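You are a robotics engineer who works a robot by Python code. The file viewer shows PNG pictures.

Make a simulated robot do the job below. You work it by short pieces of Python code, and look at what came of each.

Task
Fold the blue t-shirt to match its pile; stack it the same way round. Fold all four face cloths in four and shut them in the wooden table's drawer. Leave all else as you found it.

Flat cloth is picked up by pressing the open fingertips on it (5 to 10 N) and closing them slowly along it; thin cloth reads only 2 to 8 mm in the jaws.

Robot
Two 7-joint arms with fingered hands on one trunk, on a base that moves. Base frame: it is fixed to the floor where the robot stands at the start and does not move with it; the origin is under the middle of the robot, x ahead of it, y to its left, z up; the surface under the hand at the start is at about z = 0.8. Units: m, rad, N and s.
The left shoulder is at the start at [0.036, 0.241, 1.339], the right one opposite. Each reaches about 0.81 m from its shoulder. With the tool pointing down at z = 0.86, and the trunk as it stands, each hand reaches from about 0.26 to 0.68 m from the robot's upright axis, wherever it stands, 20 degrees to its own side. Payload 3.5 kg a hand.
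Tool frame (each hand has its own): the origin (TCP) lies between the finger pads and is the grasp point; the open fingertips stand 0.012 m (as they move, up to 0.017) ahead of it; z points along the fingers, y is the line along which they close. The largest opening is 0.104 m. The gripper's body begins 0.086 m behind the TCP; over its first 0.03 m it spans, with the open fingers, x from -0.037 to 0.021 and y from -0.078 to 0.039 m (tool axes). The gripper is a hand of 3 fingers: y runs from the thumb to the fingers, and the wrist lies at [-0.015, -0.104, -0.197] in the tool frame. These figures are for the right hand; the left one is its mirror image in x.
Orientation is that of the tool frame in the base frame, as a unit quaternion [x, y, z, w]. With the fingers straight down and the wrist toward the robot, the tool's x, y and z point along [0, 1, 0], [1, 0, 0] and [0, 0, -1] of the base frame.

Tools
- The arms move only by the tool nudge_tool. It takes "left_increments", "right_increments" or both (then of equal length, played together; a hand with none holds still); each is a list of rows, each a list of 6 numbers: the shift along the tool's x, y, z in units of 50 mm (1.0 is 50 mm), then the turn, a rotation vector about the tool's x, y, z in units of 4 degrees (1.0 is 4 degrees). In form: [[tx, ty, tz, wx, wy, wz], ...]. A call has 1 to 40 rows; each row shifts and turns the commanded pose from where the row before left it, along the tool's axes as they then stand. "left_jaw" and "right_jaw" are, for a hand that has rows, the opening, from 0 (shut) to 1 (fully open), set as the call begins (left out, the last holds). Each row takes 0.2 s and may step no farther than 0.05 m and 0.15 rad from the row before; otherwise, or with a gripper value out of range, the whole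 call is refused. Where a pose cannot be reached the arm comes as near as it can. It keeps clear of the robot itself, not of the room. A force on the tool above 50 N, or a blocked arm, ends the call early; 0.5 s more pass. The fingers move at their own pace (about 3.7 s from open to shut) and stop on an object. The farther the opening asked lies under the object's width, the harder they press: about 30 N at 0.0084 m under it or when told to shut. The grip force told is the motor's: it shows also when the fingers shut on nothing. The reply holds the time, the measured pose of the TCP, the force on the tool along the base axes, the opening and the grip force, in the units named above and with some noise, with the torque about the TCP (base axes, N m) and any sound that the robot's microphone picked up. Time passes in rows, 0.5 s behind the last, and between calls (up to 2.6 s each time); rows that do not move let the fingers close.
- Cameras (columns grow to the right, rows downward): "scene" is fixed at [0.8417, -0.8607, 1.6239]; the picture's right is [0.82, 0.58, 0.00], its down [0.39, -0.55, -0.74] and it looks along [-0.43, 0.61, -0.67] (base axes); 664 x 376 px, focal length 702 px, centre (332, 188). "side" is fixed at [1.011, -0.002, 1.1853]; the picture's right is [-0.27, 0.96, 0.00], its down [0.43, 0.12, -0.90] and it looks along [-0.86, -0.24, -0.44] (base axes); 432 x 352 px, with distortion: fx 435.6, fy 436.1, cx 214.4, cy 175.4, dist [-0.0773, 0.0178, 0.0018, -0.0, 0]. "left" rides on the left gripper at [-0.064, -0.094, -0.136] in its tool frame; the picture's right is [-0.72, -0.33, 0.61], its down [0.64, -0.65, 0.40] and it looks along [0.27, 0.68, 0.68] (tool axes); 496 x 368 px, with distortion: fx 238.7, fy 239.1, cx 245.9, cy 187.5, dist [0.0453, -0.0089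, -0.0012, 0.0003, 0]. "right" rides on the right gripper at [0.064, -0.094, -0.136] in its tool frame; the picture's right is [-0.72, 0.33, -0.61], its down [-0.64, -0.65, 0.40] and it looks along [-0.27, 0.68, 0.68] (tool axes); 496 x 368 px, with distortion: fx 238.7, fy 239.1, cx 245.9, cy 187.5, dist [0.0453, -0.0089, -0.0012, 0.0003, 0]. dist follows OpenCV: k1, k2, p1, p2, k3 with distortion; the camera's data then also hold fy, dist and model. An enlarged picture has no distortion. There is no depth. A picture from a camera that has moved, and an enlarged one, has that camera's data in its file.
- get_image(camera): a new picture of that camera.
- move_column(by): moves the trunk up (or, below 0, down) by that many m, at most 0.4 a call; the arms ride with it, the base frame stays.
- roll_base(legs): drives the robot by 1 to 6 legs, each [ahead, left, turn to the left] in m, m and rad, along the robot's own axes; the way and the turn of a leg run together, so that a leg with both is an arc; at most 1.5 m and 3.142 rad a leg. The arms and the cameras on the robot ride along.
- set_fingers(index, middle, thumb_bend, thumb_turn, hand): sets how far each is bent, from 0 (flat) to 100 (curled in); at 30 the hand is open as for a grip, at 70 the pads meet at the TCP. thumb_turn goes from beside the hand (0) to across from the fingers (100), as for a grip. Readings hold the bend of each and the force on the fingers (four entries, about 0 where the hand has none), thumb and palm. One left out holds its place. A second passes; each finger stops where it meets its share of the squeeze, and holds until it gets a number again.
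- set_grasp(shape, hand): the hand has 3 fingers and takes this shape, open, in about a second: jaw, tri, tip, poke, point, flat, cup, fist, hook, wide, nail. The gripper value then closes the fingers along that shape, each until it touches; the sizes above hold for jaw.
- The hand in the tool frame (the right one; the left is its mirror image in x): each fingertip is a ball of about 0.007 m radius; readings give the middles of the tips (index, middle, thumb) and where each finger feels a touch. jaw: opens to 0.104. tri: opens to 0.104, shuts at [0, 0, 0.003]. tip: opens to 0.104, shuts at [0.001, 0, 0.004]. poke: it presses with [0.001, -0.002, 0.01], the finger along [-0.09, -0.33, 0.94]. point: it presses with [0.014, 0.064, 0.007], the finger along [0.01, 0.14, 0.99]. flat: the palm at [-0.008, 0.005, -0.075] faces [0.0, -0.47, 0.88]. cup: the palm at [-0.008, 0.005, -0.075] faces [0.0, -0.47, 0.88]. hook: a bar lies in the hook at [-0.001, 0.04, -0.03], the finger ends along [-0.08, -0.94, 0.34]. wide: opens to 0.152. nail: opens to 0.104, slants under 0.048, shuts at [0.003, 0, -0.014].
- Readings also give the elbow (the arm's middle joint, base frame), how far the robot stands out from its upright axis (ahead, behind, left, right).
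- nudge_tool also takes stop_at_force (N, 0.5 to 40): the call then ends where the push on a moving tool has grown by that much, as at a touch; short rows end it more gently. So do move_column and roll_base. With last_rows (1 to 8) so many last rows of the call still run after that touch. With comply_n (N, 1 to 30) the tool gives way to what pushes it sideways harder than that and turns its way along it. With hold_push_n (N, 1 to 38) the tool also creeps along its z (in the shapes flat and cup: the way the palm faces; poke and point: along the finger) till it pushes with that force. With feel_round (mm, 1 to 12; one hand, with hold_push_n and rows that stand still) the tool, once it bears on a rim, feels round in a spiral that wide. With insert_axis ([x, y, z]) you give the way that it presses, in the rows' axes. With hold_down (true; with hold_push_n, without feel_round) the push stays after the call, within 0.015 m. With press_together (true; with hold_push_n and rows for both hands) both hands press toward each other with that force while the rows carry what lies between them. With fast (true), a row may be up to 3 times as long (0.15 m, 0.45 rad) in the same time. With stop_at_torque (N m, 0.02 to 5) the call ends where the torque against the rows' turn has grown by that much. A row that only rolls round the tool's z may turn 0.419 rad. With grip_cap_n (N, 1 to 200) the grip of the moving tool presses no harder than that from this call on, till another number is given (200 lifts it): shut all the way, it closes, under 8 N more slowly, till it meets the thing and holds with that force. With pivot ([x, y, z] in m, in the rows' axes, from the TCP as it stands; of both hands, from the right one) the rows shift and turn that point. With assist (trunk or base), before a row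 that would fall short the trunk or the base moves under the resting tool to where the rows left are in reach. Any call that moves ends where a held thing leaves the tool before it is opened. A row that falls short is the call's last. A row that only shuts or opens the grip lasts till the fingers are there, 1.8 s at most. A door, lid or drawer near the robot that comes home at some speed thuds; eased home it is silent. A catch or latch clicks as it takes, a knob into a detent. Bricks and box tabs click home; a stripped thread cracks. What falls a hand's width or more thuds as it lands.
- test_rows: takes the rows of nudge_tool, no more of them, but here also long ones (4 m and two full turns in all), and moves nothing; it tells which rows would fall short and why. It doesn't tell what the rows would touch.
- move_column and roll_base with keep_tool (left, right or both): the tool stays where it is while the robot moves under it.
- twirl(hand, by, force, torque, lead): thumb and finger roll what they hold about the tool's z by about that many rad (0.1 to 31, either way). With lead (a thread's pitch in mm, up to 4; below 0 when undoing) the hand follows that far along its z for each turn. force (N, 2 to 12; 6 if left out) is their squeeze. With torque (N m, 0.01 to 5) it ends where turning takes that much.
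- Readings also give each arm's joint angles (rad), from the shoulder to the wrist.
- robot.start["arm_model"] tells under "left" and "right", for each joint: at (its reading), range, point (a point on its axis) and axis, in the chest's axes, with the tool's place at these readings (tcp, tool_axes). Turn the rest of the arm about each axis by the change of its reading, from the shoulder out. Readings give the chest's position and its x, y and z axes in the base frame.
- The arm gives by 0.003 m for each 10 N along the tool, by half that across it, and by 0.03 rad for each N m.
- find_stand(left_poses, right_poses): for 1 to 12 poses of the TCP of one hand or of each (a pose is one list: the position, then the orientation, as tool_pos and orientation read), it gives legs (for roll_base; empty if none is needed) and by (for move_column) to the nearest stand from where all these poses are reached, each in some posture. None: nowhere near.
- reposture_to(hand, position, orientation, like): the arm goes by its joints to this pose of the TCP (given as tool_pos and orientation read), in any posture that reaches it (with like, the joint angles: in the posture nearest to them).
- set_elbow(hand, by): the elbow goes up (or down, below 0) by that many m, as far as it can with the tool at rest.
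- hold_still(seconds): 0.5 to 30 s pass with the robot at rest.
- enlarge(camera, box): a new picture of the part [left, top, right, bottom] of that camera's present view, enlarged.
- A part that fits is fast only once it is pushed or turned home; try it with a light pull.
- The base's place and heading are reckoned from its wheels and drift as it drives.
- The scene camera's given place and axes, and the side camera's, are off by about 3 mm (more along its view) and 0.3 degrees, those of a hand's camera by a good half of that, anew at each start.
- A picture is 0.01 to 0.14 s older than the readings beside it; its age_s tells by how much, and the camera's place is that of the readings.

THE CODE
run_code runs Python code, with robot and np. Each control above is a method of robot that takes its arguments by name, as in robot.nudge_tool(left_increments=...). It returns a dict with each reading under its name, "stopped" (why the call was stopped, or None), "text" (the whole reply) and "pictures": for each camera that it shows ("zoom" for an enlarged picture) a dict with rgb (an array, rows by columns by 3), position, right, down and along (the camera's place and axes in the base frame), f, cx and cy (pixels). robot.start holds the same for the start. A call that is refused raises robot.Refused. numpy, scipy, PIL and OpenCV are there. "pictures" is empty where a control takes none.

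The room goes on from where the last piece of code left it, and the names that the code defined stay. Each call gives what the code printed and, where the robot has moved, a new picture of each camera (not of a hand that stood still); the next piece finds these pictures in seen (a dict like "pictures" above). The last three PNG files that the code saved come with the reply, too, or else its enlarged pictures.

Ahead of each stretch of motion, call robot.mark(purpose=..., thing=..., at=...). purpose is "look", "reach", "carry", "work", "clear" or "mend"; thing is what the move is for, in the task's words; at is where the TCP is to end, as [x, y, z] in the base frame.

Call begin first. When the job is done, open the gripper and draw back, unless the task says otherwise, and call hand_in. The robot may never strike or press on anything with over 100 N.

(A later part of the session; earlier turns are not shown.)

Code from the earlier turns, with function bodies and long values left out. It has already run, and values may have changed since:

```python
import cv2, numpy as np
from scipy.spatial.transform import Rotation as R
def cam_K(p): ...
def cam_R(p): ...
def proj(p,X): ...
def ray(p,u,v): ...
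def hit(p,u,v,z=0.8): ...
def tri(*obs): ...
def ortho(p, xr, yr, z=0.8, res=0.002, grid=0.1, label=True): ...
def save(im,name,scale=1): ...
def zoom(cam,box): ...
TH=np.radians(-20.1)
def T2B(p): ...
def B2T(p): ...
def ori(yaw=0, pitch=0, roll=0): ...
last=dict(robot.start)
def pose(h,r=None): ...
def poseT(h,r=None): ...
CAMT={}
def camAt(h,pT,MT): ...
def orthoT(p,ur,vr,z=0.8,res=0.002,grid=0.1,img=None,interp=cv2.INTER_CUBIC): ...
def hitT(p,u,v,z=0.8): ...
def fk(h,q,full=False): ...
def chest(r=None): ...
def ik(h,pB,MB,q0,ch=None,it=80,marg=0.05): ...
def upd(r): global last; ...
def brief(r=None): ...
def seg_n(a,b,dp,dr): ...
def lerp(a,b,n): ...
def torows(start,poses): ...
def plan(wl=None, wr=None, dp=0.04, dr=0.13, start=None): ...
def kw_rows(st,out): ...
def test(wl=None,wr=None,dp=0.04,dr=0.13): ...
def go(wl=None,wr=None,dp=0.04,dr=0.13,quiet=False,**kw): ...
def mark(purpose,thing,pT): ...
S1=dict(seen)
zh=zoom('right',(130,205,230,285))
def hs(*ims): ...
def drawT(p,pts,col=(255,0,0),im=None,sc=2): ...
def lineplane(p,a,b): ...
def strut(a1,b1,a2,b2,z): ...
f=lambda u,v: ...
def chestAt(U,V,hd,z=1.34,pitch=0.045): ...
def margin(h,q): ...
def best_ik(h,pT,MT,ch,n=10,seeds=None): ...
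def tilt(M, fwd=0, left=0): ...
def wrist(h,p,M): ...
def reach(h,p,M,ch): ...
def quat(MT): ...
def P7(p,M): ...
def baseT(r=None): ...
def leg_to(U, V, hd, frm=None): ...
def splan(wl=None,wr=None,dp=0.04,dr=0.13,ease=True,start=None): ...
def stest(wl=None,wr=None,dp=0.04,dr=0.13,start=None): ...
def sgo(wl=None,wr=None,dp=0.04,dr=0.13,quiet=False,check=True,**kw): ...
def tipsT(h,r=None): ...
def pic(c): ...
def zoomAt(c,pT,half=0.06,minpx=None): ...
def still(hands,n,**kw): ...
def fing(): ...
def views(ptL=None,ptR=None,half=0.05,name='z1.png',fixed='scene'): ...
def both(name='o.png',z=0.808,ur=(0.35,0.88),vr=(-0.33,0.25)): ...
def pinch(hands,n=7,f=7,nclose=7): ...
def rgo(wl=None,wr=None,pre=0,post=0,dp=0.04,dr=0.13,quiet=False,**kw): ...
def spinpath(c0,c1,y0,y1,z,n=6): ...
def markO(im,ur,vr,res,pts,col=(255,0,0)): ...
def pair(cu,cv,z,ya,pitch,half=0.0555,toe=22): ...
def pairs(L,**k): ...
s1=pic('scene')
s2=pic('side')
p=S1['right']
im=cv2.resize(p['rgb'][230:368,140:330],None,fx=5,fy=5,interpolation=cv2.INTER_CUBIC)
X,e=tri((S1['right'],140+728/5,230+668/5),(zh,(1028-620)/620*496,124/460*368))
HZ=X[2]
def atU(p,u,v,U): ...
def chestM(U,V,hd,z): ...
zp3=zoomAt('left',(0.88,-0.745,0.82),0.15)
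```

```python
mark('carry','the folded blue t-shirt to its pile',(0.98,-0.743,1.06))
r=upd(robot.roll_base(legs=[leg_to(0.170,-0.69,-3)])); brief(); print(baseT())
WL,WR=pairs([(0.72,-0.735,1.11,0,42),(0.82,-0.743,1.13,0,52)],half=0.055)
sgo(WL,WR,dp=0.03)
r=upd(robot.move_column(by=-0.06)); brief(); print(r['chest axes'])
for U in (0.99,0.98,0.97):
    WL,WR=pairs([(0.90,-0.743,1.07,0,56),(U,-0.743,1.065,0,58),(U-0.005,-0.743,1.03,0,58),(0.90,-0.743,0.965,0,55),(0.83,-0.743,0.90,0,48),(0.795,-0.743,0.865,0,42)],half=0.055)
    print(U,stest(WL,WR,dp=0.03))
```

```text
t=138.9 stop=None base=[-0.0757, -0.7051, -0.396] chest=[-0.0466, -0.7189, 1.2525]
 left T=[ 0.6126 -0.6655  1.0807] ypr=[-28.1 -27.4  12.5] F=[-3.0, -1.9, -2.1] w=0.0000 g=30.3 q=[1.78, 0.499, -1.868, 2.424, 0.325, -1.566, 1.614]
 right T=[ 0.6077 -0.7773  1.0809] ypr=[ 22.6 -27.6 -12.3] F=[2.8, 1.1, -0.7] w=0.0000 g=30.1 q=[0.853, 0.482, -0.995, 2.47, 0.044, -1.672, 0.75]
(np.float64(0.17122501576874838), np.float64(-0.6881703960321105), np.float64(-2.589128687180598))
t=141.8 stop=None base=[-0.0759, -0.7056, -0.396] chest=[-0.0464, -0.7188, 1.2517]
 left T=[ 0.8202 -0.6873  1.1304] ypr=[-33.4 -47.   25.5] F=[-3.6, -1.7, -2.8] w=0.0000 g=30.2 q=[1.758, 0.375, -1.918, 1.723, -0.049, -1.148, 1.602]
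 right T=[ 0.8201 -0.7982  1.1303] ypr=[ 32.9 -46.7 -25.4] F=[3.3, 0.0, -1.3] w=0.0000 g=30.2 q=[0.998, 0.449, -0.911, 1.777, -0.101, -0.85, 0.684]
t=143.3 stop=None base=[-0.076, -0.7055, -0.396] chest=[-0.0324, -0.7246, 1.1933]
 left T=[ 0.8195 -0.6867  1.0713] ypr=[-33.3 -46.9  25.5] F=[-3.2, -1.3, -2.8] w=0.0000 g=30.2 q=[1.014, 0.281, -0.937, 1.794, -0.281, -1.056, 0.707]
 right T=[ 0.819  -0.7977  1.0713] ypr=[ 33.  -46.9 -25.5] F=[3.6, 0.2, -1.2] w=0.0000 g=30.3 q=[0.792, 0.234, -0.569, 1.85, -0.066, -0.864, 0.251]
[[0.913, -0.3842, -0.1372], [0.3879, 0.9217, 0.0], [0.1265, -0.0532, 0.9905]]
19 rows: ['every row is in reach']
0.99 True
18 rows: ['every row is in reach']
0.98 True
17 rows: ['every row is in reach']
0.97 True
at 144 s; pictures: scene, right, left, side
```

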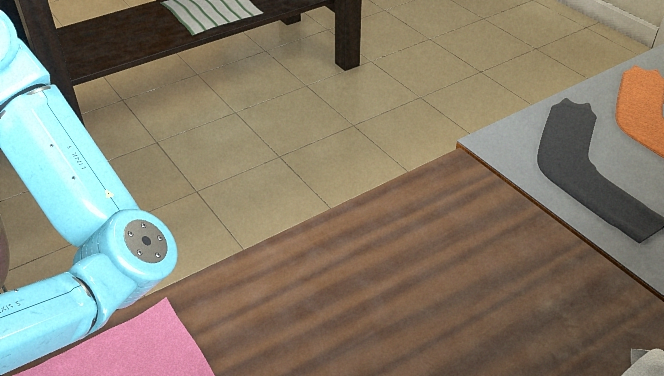

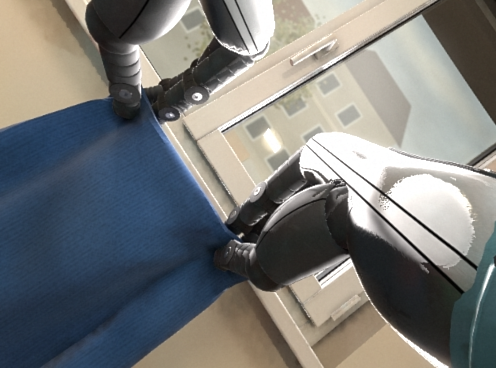

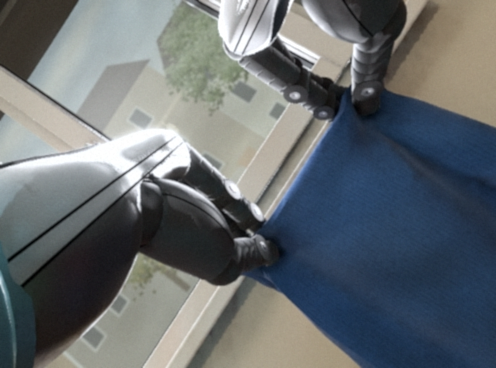

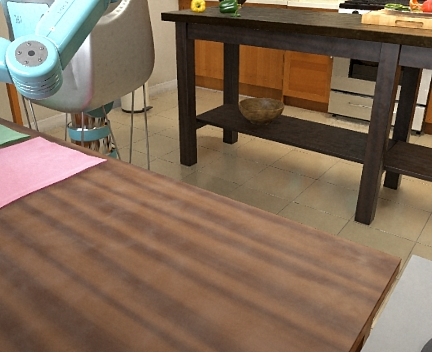

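```python
pl,pr=pic('left'),pic('right')
def bluemask(p):
    im=cv2.GaussianBlur(p['rgb'],(3,3),0).astype(int); return (im[...,2]>im[...,0]+18)&(im[...,2]>im[...,1]+8)
def contour(p):
    m=bluemask(p).astype(np.uint8); cs,_=cv2.findContours(m,cv2.RETR_EXTERNAL,cv2.CHAIN_APPROX_NONE); c=max(cs,key=cv2.contourArea)[:,0]
    return c[(c[:,0]>1)&(c[:,0]<494)&(c[:,1]>1)&(c[:,1]<366)]
cl,cr=contour(pl),contour(pr)
sets={'left edge':(cl[(cl[:,1]>285)&(cl[:,0]<400)],cr[(cr[:,0]<100)&(cr[:,1]<200)]),'right edge':(cl[(cl[:,0]>395)&(cl[:,1]<200)],cr[(cr[:,1]>290)&(cr[:,0]>100)])}
for n,(a,b) in sets.items():
    print(n)
    a=a[np.argsort(a[:,0])]
    for u,v in a[::max(1,len(a)//7)]:
        best=min(((tri((pl,u,v),(pr,x,y))) for x,y in b),key=lambda r:r[1][0])
        print('  ',B2T(best[0]).round(3),round(best[1][0],4))
```

```text
left edge
   [ 0.828 -0.661  1.04 ] 0.0001
   [ 0.818 -0.665  1.032] 0.0001
   [ 0.816 -0.664  1.022] 0.0001
   [ 0.818 -0.661  1.012] 0.0
   [ 0.818 -0.66   1.002] 0.0001
   [ 0.817 -0.659  0.993] 0.0
   [ 0.815 -0.659  0.985] 0.0001
   [ 0.812 -0.66   0.981] 0.0036
right edge
   [ 0.824 -0.825  1.04 ] 0.0003
   [ 0.823 -0.826  1.031] 0.0002
   [ 0.819 -0.826  1.024] 0.0002
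   [ 0.816 -0.825  1.015] 0.0
   [ 0.815 -0.825  1.007] 0.0001
   [ 0.814 -0.825  0.998] 0.0001
   [ 0.812 -0.824  0.991] 0.0
at 144 s; pictures: none, as the robot has not moved
```

```python
VC=-0.745
def laypath(U0,pt):
    Ue=U0-0.022
    L=[(0.91,VC,1.075,0,56),(U0,VC,1.068,0,pt),(U0,VC,1.045,0,pt)]
    for a,rr,p in [(5,0.203,pt),(20,0.198,60),(35,0.194,56),(50,0.192,50)]:
        L.append((Ue-rr*np.sin(np.radians(a)),VC,0.838+rr*np.cos(np.radians(a)),0,p))
    return L
for U0,pt in [(1.012,62),(1.005,62),(1.0,62),(0.995,60),(0.99,58)]:
    L=laypath(U0,pt); WL,WR=pairs(L,half=0.055)
    if stest(WL,WR,dp=0.02): break
print(U0,np.round(L,3))
WL,WR=pairs(L[:2],half=0.055); sgo(WL,WR,dp=0.02)
upd(robot.hold_still(seconds=0.5))
```

```text
25 rows: ['left hand would fall short: row 12, 13 (row 12: the arm is stretched; short by 0.003 m and 0.017 rad; another posture of the arm reaches the last pose; with assist the robot looks for a place from which the rows are in reach)', 'right hand would fall short: row 13 (row 13: the arm is stretched; short by 0.011 m and 0.0 rad; another posture of the arm reaches the last pose; with assist the robot looks for a place from which the rows are in reach)']
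25 rows: ['every row is in reach']
1.005 [[ 0.91  -0.745  1.075  0.    56.   ]
 [ 1.005 -0.745  1.068  0.    62.   ]
 [ 1.005 -0.745  1.045  0.    62.   ]
 [ 0.965 -0.745  1.04   0.    62.   ]
 [ 0.915 -0.745  1.024  0.    60.   ]
 [ 0.872 -0.745  0.997  0.    56.   ]
 [ 0.836 -0.745  0.961  0.    50.   ]]
t=146.8 stop=None base=[-0.0759, -0.7056, -0.396] chest=[-0.0316, -0.7251, 1.1927]
 left T=[ 1.0056 -0.6893  1.0668] ypr=[-40.9 -54.9  35.7] F=[-3.9, -1.0, -3.1] w=0.0000 g=30.8 q=[1.374, -0.126, -0.867, 0.419, -1.356, -0.3, 1.77]
 right T=[ 1.0063 -0.7995  1.0667] ypr=[ 40.5 -55.  -34.9] F=[3.8, -0.7, -1.1] w=0.0000 g=29.9 q=[1.295, -0.138, -0.234, 0.456, -0.414, 0.093, 0.239]
at 148 s; pictures: scene, right, left, side
```

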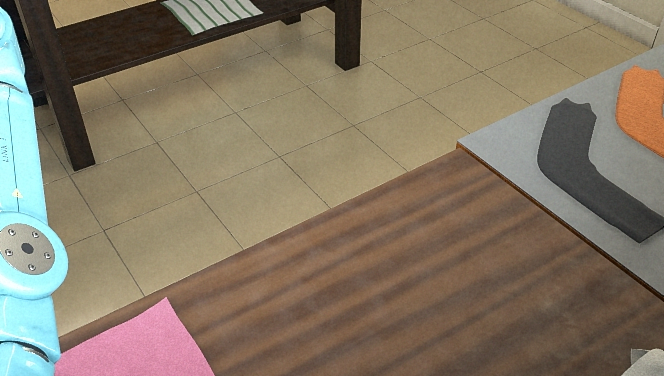

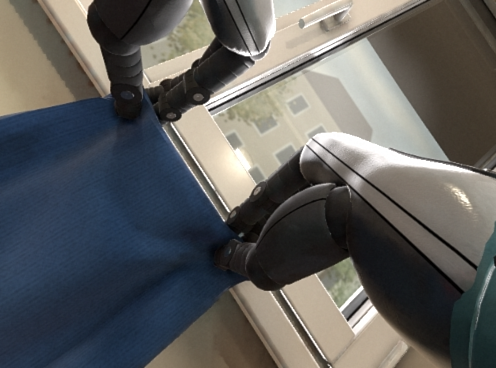

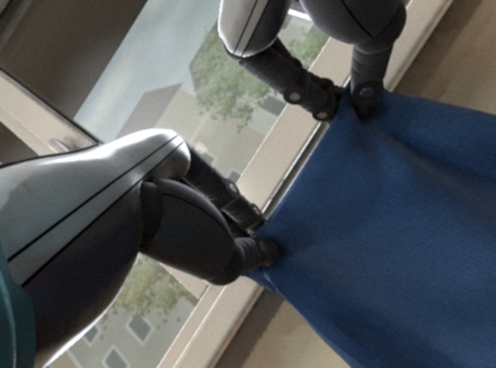

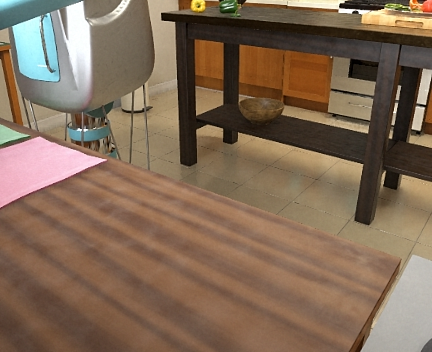

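```python
L=[(1.003,VC,1.043,0,62),(0.968,VC,1.034,0,60),(0.917,VC,1.018,0,54),(0.874,VC,0.990,0,44),(0.838,VC,0.953,0,34)]
WL,WR=pairs(L,half=0.055); rgo(WL,WR,dp=0.016,dr=0.08)
pl,pr=pic('left'),pic('right')
save(hs(cv2.resize(pl['rgb'],None,fx=1.5,fy=1.5),cv2.resize(pr['rgb'],None,fx=1.5,fy=1.5)),'z1.png')
```

```text
t=153.8 stop=None base=[-0.0759, -0.7056, -0.396] chest=[-0.0315, -0.725, 1.1925]
 left T=[ 0.8383 -0.6904  0.9534] ypr=[-25.7 -31.3  14.1] F=[-2.6, -1.1, -0.9] w=0.0000 g=30.0 q=[1.04, 0.258, -1.031, 1.525, -0.052, -0.997, 0.768]
 right T=[ 0.8378 -0.8009  0.9532] ypr=[ 26.  -31.2 -14.5] F=[3.6, -0.2, -0.5] w=0.0000 g=30.0 q=[0.806, 0.22, -0.606, 1.585, 0.11, -0.871, 0.218]
at 154 s; pictures: scene, right, left, side, z1.png
```

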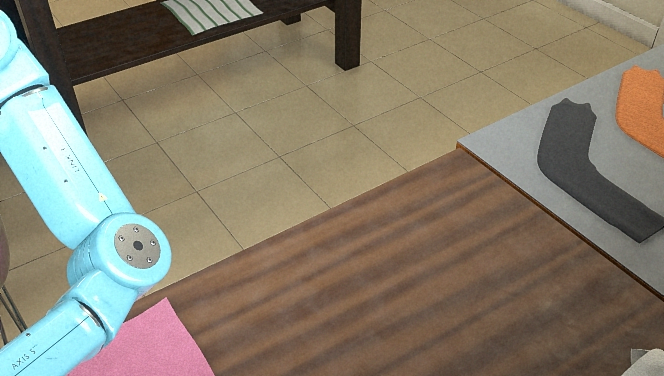

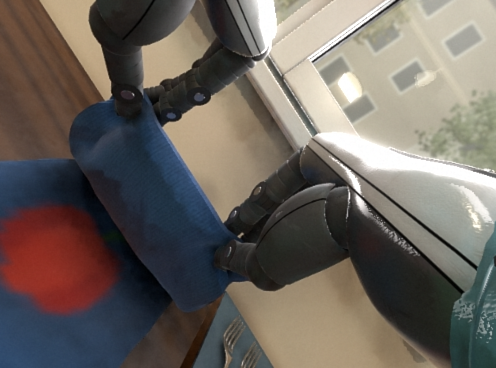

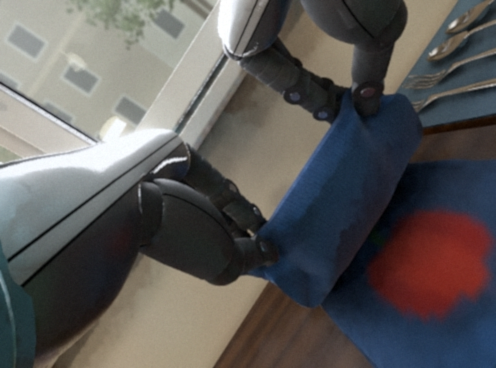

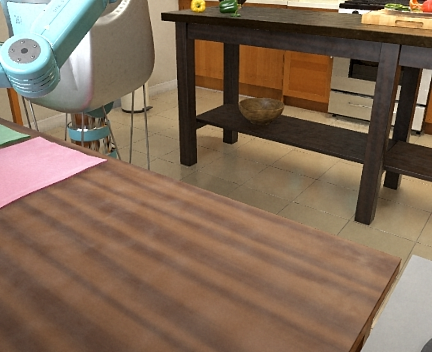

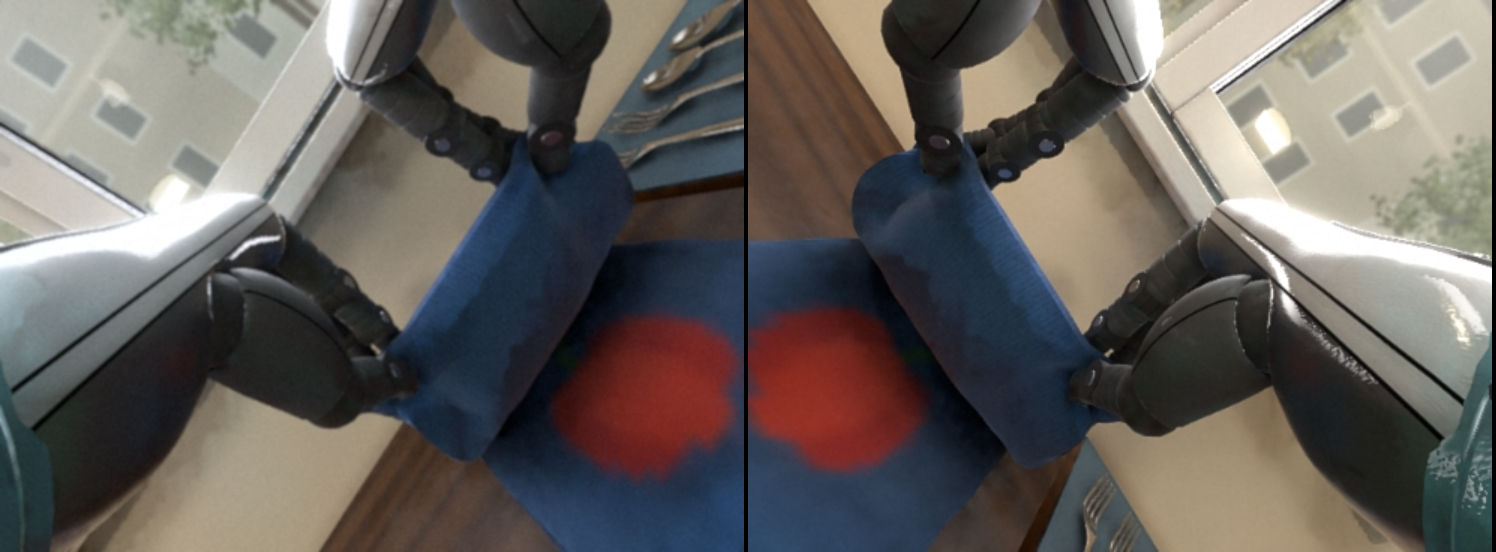

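```python
def redc(p):
    im=p['rgb'].astype(int); m=((im[...,0]>im[...,2]+35)&(im[...,0]>im[...,1]*1.9)).astype(np.uint8)
    n,lab,stt,cen=cv2.connectedComponentsWithStats(m); i=1+np.argmax(stt[1:,4]); return cen[i]
X,e=tri((pl,*redc(pl)),(pr,*redc(pr))); print('apple',B2T(X).round(4),e)
save(hs(*[orthoT(p,(0.72,1.02),(-0.9,-0.6),z=float(X[2]),res=0.0006,grid=0.05) for p in (pl,pr)]),'o.png')
```

```text
apple [ 0.8241 -0.7436  0.834 ] [0.00019635797236124337, 0.00019635797236125692]
at 154 s; pictures: o.png
```

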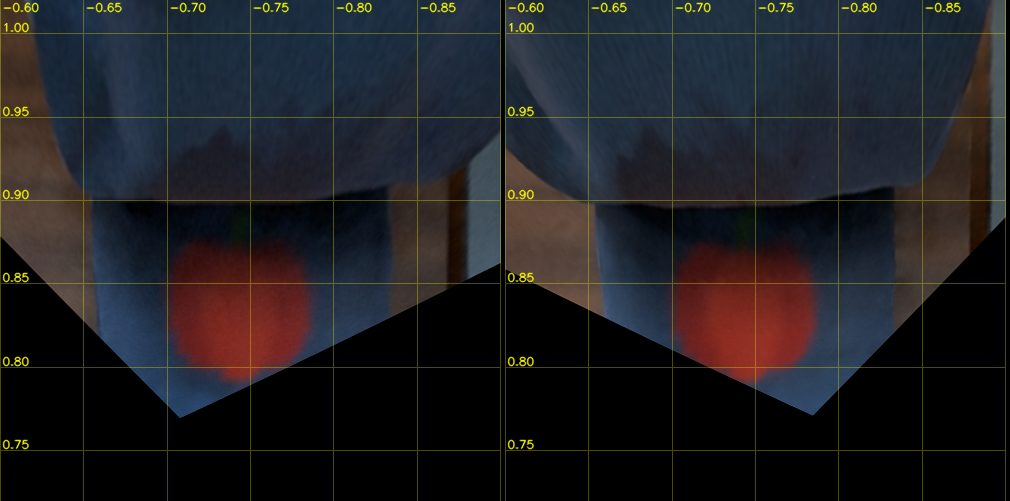

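```python
mark('carry','the folded blue t-shirt onto its pile',(0.786,VC,0.862))
L=[(0.812,VC,0.915,0,38),(0.794,VC,0.882,0,42),(0.786,VC,0.862,0,44)]
WL,WR=pairs(L,half=0.055); rgo(WL,WR,dp=0.015,dr=0.08); fing()
mark('clear','the blue t-shirt on its pile',(0.70,VC,0.98))
WL,WR=pairs([(0.778,VC,0.866,0,44),(0.745,VC,0.878,0,40),(0.715,VC,0.92,0,22),(0.72,VC,1.0,0,0)],half=0.055)
WL[-2]=(np.array(WL[-2][0])+[0,0.02,0],WL[-2][1]); WR[-2]=(np.array(WR[-2][0])-[0,0.02,0],WR[-2][1])
WL[-1]=(np.array(WL[-1][0])+[0.03,0.07,0],WL[-1][1]); WR[-1]=(np.array(WR[-1][0])+[0.03,-0.07,0],WR[-1][1])
rgo(WL,WR,pre=4,dp=0.025,left_jaw=0.26,right_jaw=0.26)
pl,pr=pic('left'),pic('right')
za=zoomAt('left',(0.88,-0.745,0.84),0.14); zb=zoomAt('right',(0.88,-0.745,0.84),0.14)
save(hs(za['rgb'],zb['rgb']),'z1.png',1.5)
save(hs(*[orthoT(p,(0.72,1.05),(-0.9,-0.6),z=0.855,res=0.0006,grid=0.05) for p in (za,zb)]),'o.png')
```

```text
t=156.0 stop=None base=[-0.0759, -0.7056, -0.396] chest=[-0.032, -0.7248, 1.1926]
 left T=[ 0.7856 -0.6909  0.8639] ypr=[-29.5 -40.1  19.8] F=[-3.0, -0.6, 1.4] w=0.0000 g=30.7 q=[0.733, 0.278, -1.08, 1.555, -0.627, -0.848, 1.066]
 right T=[ 0.7864 -0.7996  0.8643] ypr=[ 29.7 -40.5 -19.7] F=[4.6, -0.8, 3.8] w=0.0000 g=30.0 q=[0.433, 0.188, -0.532, 1.623, -0.276, -0.468, 0.321]
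   left bend [70.0, 71.0, 65.0, 100.0] ff [0.0, 0.0, 0.1, 0.0, 0.0, 0.0] tips [[0.7879, -0.6971, 0.8609], [0.7921, -0.6815, 0.8639], [0.7771, -0.6874, 0.8518]]
   right bend [71.0, 71.0, 64.0, 100.0] ff [0.1, 0.0, 0.0, 0.1, 0.0, 0.0] tips [[0.7882, -0.7935, 0.8606], [0.7934, -0.8104, 0.8636], [0.7786, -0.8058, 0.8528]]
t=161.5 stop=None base=[-0.0759, -0.7056, -0.396] chest=[-0.0316, -0.725, 1.1926]
 left T=[ 0.7505 -0.6196  0.9973] ypr=[-22.   0.   0.] F=[0.1, 0.0, -0.3] w=0.0274 g=0.0 q=[1.127, 0.342, -0.723, 1.71, 0.649, -1.621, 0.487]
 right T=[ 0.7506 -0.8693  0.9983] ypr=[21.9  0.2 -0.4] F=[0.0, 0.2, -0.6] w=0.0288 g=0.0 q=[1.002, 0.274, -0.394, 1.672, 0.586, -1.7, 0.105]
at 162 s; pictures: scene, right, left, side, z1.png, o.png
```

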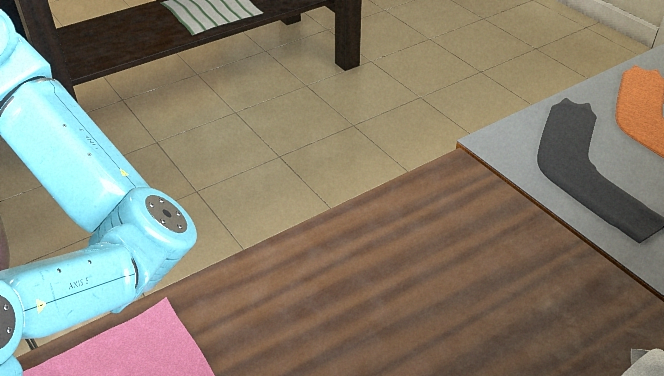

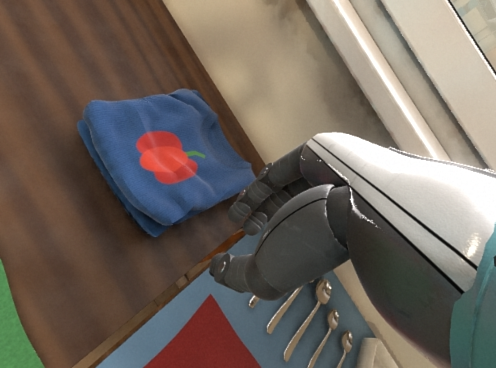

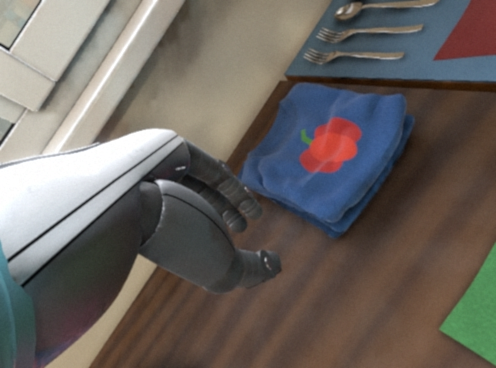

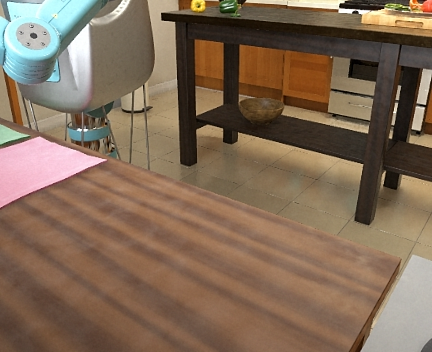

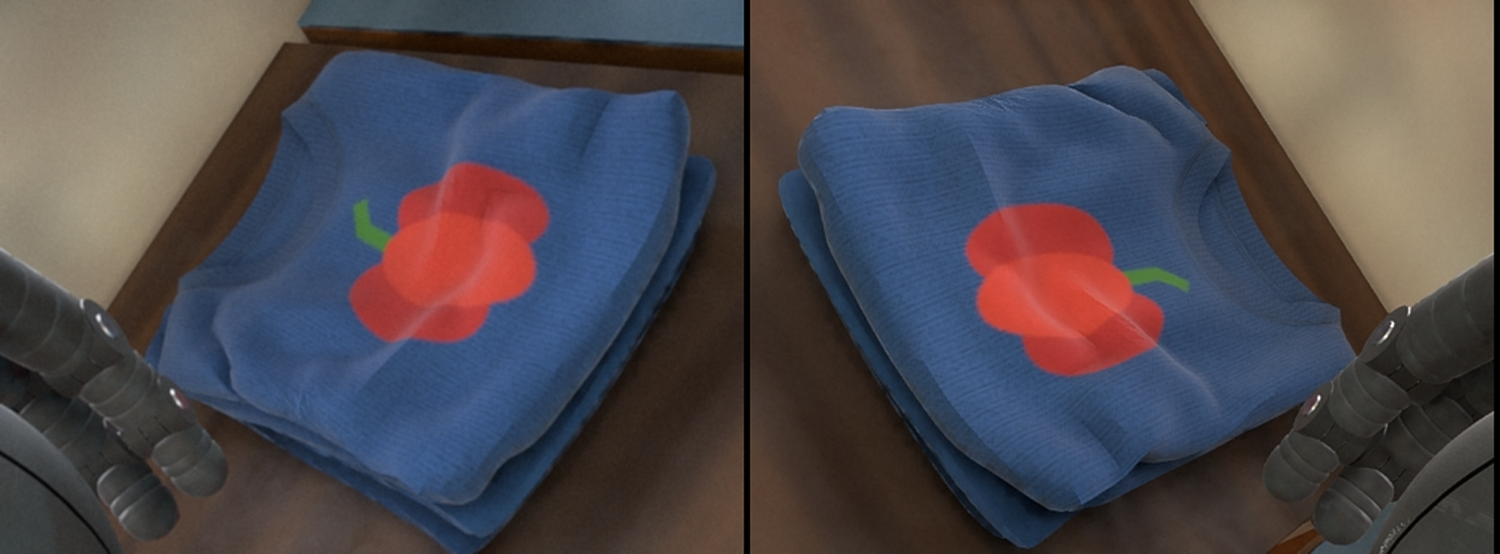

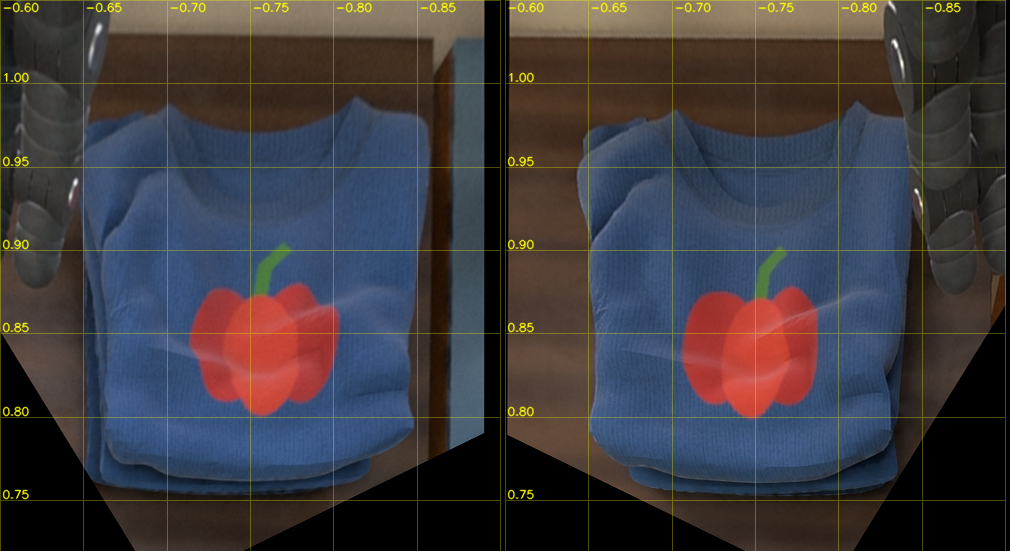

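```python
def avgzoom(c,pT,half,n=3):
    zs=[zoomAt(c,pT,half) for _ in range(n)]; z=dict(zs[0]); z['rgb']=np.mean([q['rgb'] for q in zs],0).astype(np.uint8); return z
for n,a,b in [('stem tip',(360,203),(1187-750,286)),('stem base',(386,243),(1128-750,279)),('apple bottom',(534,276),(978-750,296)),('collar L',(180,276),(1229-750,151)),('collar R',(283,111),(1337-750,310)),('apple UR',(458,165),(1160-750,335)),('apple L',(352,296),(1110-750,228))]:
    X,e=tri((za,a[0]/1.5,a[1]/1.5),(zb,b[0]/1.5,b[1]/1.5)); print(n,B2T(X).round(3),round(e[0],4))
zc=zoomAt('left',(0.84,-0.66,0.84),0.06); zd=zoomAt('right',(0.82,-0.83,0.84),0.06)
save(hs(zc['rgb'],zd['rgb']),'z1.png',1.5)
```

```text
stem tip [ 0.895 -0.769  0.862] 0.0004
stem base [ 0.87  -0.754  0.858] 0.0008
apple bottom [ 0.787 -0.75   0.88 ] 0.0008
collar L [ 0.986 -0.703  0.855] 0.0015
collar R [ 0.985 -0.811  0.858] 0.0011
apple UR [ 0.848 -0.789  0.878] 0.0024
apple L [ 0.878 -0.728  0.853] 0.0021
at 162 s; pictures: z1.png
```

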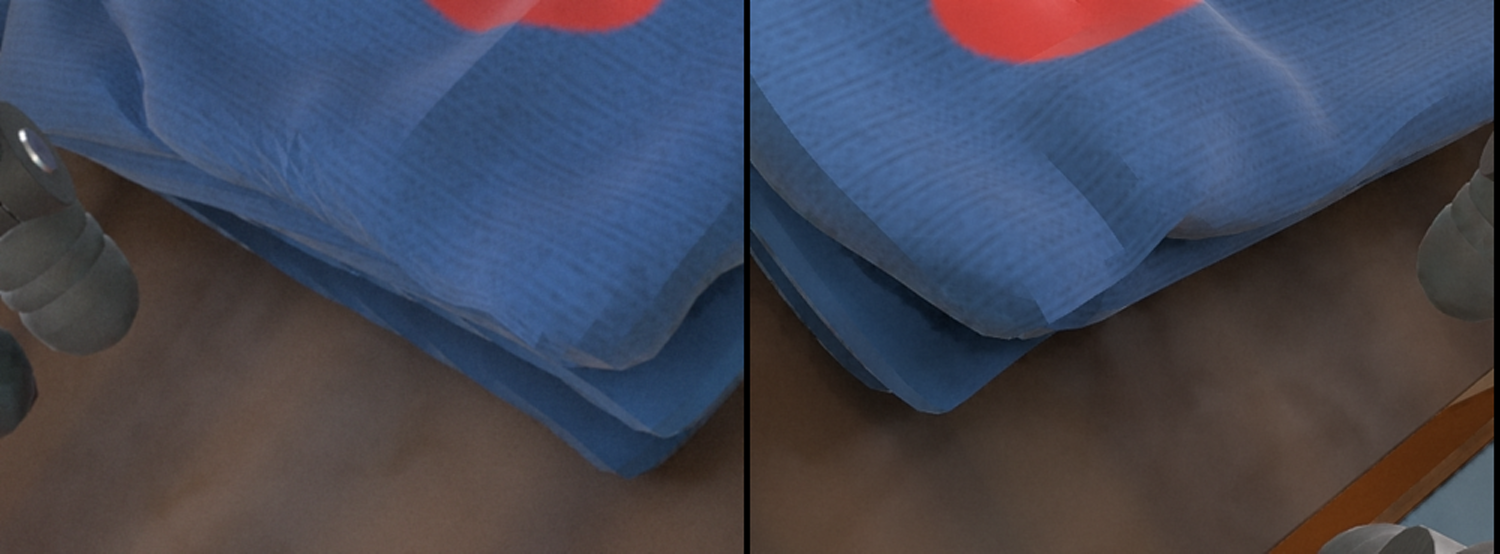

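```python
mark('work','pat the blue t-shirt flat on its pile',(0.80,-0.745,0.85))
for h in ('left','right'): upd(robot.set_grasp(shape='flat',hand=h))
for h in ('left','right'): print(h,last[h+'_fingertips'],last[h+'_bend'])
n=np.array([0,-0.47,0.88]); palm=np.array([-0.008,0.005,-0.075])
print('depth along palm normal',(np.array(last['right_fingertips'])-palm)@n)
def flatpose(h,tipT,yaw,pitch):
    M=ori(yaw,pitch); t=np.mean(np.array(last[h+'_fingertips'])[:2],0); return (np.array(tipT)-M@t,M)
for h,s in (('left',1),('right',-1)):
    p,M=flatpose(h,(0.865,-0.745+s*0.028,0.862),-s*30,25)
    print(h,p.round(3),'tips',(p+np.array(last[h+'_fingertips'])@M.T).round(3).tolist(),'palm',(p+M@(palm*[-s,1,1])).round(3),'cam',(p+M@CAMT[h][0]).round(3),'wrist',wrist(h,p,M).round(3))
```

```text
left [[-0.0119, 0.0958, -0.0248], [0.011, 0.1065, -0.0199], [-0.0426, 0.0555, -0.0469]] [0.0, 0.0, 32.0, 0.0]
right [[0.0111, 0.0918, -0.0195], [-0.0106, 0.1001, -0.0135], [0.0471, 0.0531, -0.0443]] [5.0, 4.0, 33.0, 10.0]
depth along palm normal [0.008044 0.009423 0.004409]
left [ 0.794 -0.675  0.799] tips [[0.854, -0.724, 0.862], [0.876, -0.71, 0.862], [0.799, -0.728, 0.865]] palm [ 0.774 -0.655  0.869] cam [ 0.639 -0.659  0.882] wrist [ 0.647 -0.574  0.934]
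right [ 0.796 -0.813  0.806] tips [[0.855, -0.766, 0.863], [0.875, -0.78, 0.861], [0.798, -0.758, 0.869]] palm [ 0.776 -0.834  0.877] cam [ 0.64  -0.829  0.891] wrist [ 0.649 -0.915  0.941]
at 163 s; pictures: scene, right, left, side
```

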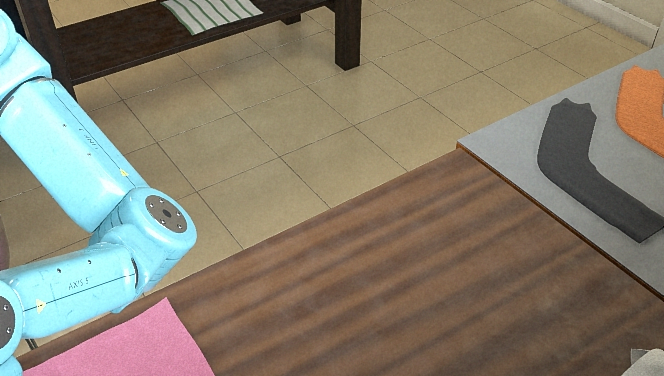

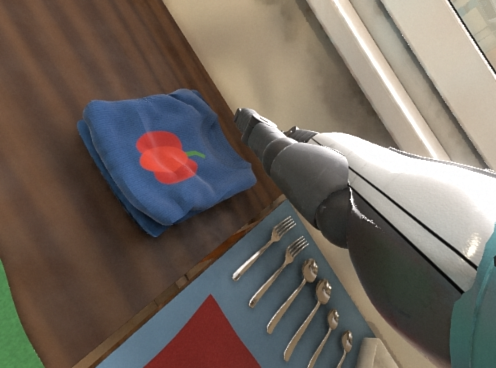

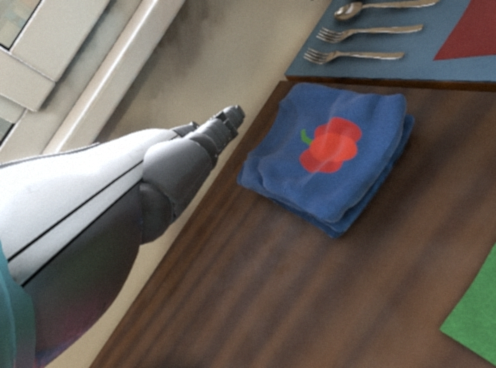

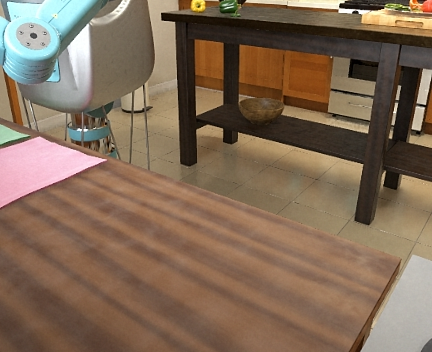

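```python
TF=np.mean(np.array(last['left_fingertips'])[:2],0)
def flatpose(h,tipT,yaw,pitch):
    M=ori(yaw,pitch); t=TF*[1 if h=='left' else -1,1,1]; return (np.array(tipT)-M@t,M)
def fp(z,U=0.875,pt=25): return flatpose('left',(U,-0.745+0.032,z),-22,pt),flatpose('right',(U,-0.745-0.032,z),22,pt)
a,b=fp(0.905); a0,b0=fp(0.96,pt=18)
a2,b2=fp(0.853)
if stest([a0,a,a2],[b0,b,b2],dp=0.03):
    sgo([a0,a],[b0,b],dp=0.03)
    sgo([a2],[b2],dp=0.005,stop_at_force=6); print(last['text'].split('\n')[0]); fing()
    a3,b3=fp(0.96,U=0.86,pt=18)
    mark('clear','the blue t-shirt on its pile',(0.74,-0.745,1.0))
    sgo([a3,((0.74,-0.62,1.0),ori(-22))],[b3,((0.74,-0.87,1.0),ori(22))],dp=0.035,left_jaw=0.28,right_jaw=0.28)
    za=zoomAt('left',(0.88,-0.745,0.84),0.14); zb=zoomAt('right',(0.88,-0.745,0.84),0.14)
    save(hs(za['rgb'],zb['rgb']),'z1.png',1.5)
    save(hs(*[orthoT(p,(0.72,1.05),(-0.9,-0.6),z=0.857,res=0.0006,grid=0.05) for p in (za,zb)]),'o.png')
    print(last['left_shape'],last['right_shape'])
```

```text
9 rows: ['every row is in reach']
t=165.2 stop=None base=[-0.0759, -0.7056, -0.396] chest=[-0.0315, -0.725, 1.1921]
 left T=[ 0.7983 -0.6822  0.8422] ypr=[-21.9 -24.9   0. ] F=[-2.5, -0.5, -1.3] w=0.0000 g=0.1 q=[0.756, 0.257, -0.853, 1.482, 0.031, -0.78, 0.665]
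 right T=[ 0.7983 -0.8083  0.8411] ypr=[ 21.8 -25.1   0.4] F=[2.2, -0.8, -0.1] w=0.0960 g=0.0 q=[0.597, 0.199, -0.461, 1.491, 0.36, -0.735, 0.026]
t=168.1 stop=None base=[-0.0759, -0.7056, -0.396] chest=[-0.0324, -0.7246, 1.1934]
 left T=[ 0.7993 -0.6823  0.7924] ypr=[-21.9 -25.4  -0.1] F=[-1.2, 0.3, 3.2] w=0.0000 g=0.2 q=[0.698, 0.208, -0.841, 1.319, -0.068, -0.611, 0.7]
 right T=[ 0.7994 -0.8082  0.7932] ypr=[ 21.9 -25.5  -0.1] F=[2.0, -1.5, 3.7] w=0.0000 g=0.0 q=[0.595, 0.216, -0.545, 1.335, 0.354, -0.546, 0.056]
time: 168.1
   left bend [0.0, 0.0, 70.0, 0.0] ff [0.1, 0.0, 0.0, 0.1, 0.0, 0.0] tips [[0.866, -0.7224, 0.8567], [0.8847, -0.7052, 0.8575], [0.8132, -0.7315, 0.8587]]
   right bend [0.0, 0.0, 70.0, 0.0] ff [0.0, 0.1, 0.0, 0.0, 0.0, 0.0] tips [[0.8663, -0.7696, 0.8582], [0.8856, -0.7859, 0.8586], [0.8139, -0.759, 0.8602]]
t=170.5 stop=None base=[-0.0759, -0.7056, -0.396] chest=[-0.0315, -0.7251, 1.1921]
 left T=[ 0.7413 -0.619   0.9984] ypr=[-22.3   0.2  -0.1] F=[-0.4, -0.1, -0.1] w=0.0000 g=0.1 q=[1.124, 0.358, -0.73, 1.751, 0.665, -1.641, 0.51]
 right T=[ 0.7418 -0.8685  0.9978] ypr=[22.   0.4  0.1] F=[1.1, 0.1, -0.4] w=0.0000 g=0.1 q=[1.002, 0.319, -0.433, 1.709, 0.639, -1.695, 0.155]
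flat flat
at 170 s; pictures: scene, right, left, side, z1.png, o.png
```

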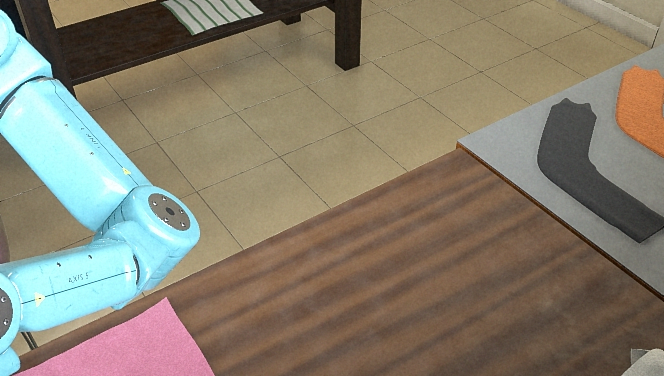

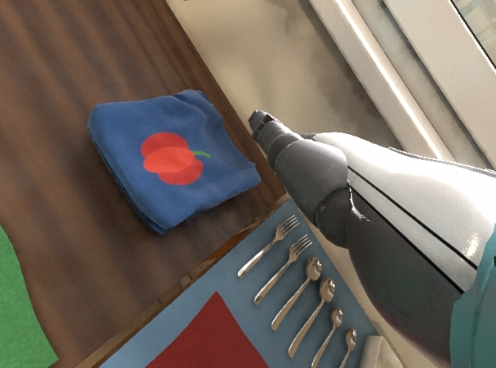

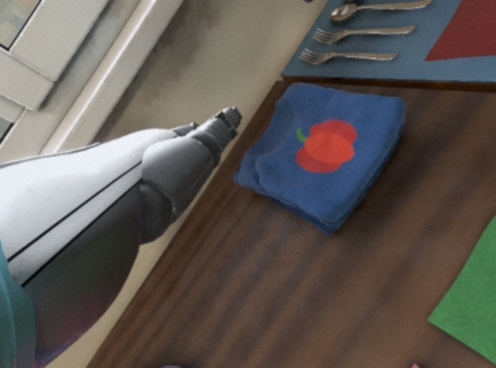

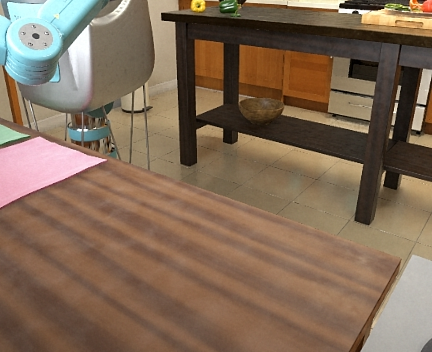

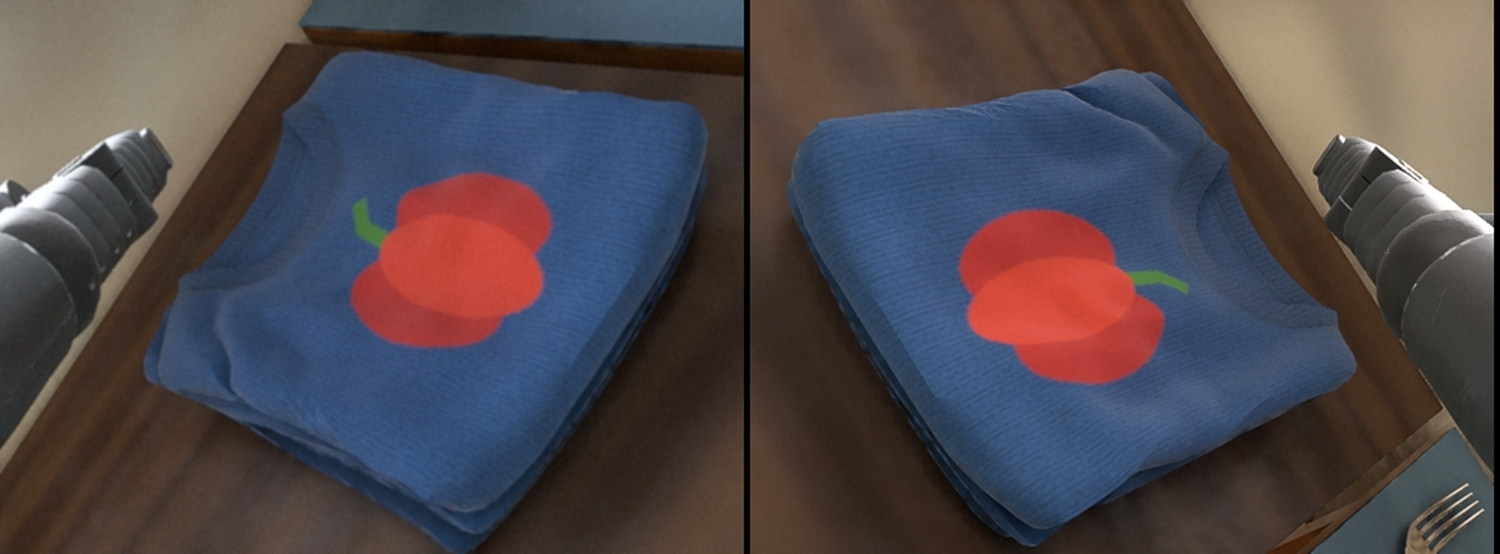

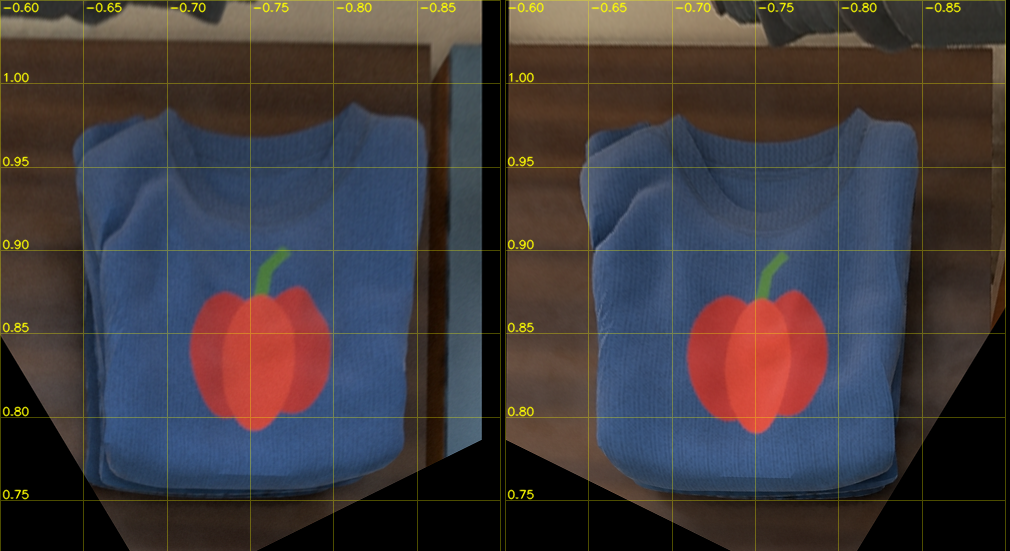

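```python
SH_A,SH_B=za,zb
mark('reach','the green face cloth, far corners',(0.62,-0.75,0.90))
for h in ('left','right'): upd(robot.set_grasp(shape='jaw',hand=h))
r=upd(robot.roll_base(legs=[leg_to(-0.03,-0.745,0)])); brief(); print(baseT())
pl,pr=pic('left'),pic('right')
save(hs(*[orthoT(p,(0.33,0.75),(-0.95,-0.53),z=0.803,res=0.0008,grid=0.05) for p in (pl,pr)]),'o.png')
```

```text
t=174.2 stop=None base=[-0.2861, -0.6864, -0.351] chest=[-0.2411, -0.7059, 1.1922]
 left T=[ 0.5336 -0.6483  0.9984] ypr=[-19.5   0.2  -0.2] F=[0.3, -0.2, 0.4] w=0.1016 g=0.1 q=[1.124, 0.358, -0.73, 1.752, 0.665, -1.641, 0.51]
 right T=[ 0.5464 -0.8975  0.9983] ypr=[24.7  0.6  0.1] F=[0.5, 0.0, 0.1] w=0.1028 g=0.1 q=[1.005, 0.318, -0.435, 1.705, 0.639, -1.698, 0.157]
(np.float64(-0.032786851160729436), np.float64(-0.7429153332587531), np.float64(-0.010818609091891222))
at 174 s; pictures: scene, right, left, side, o.png
```

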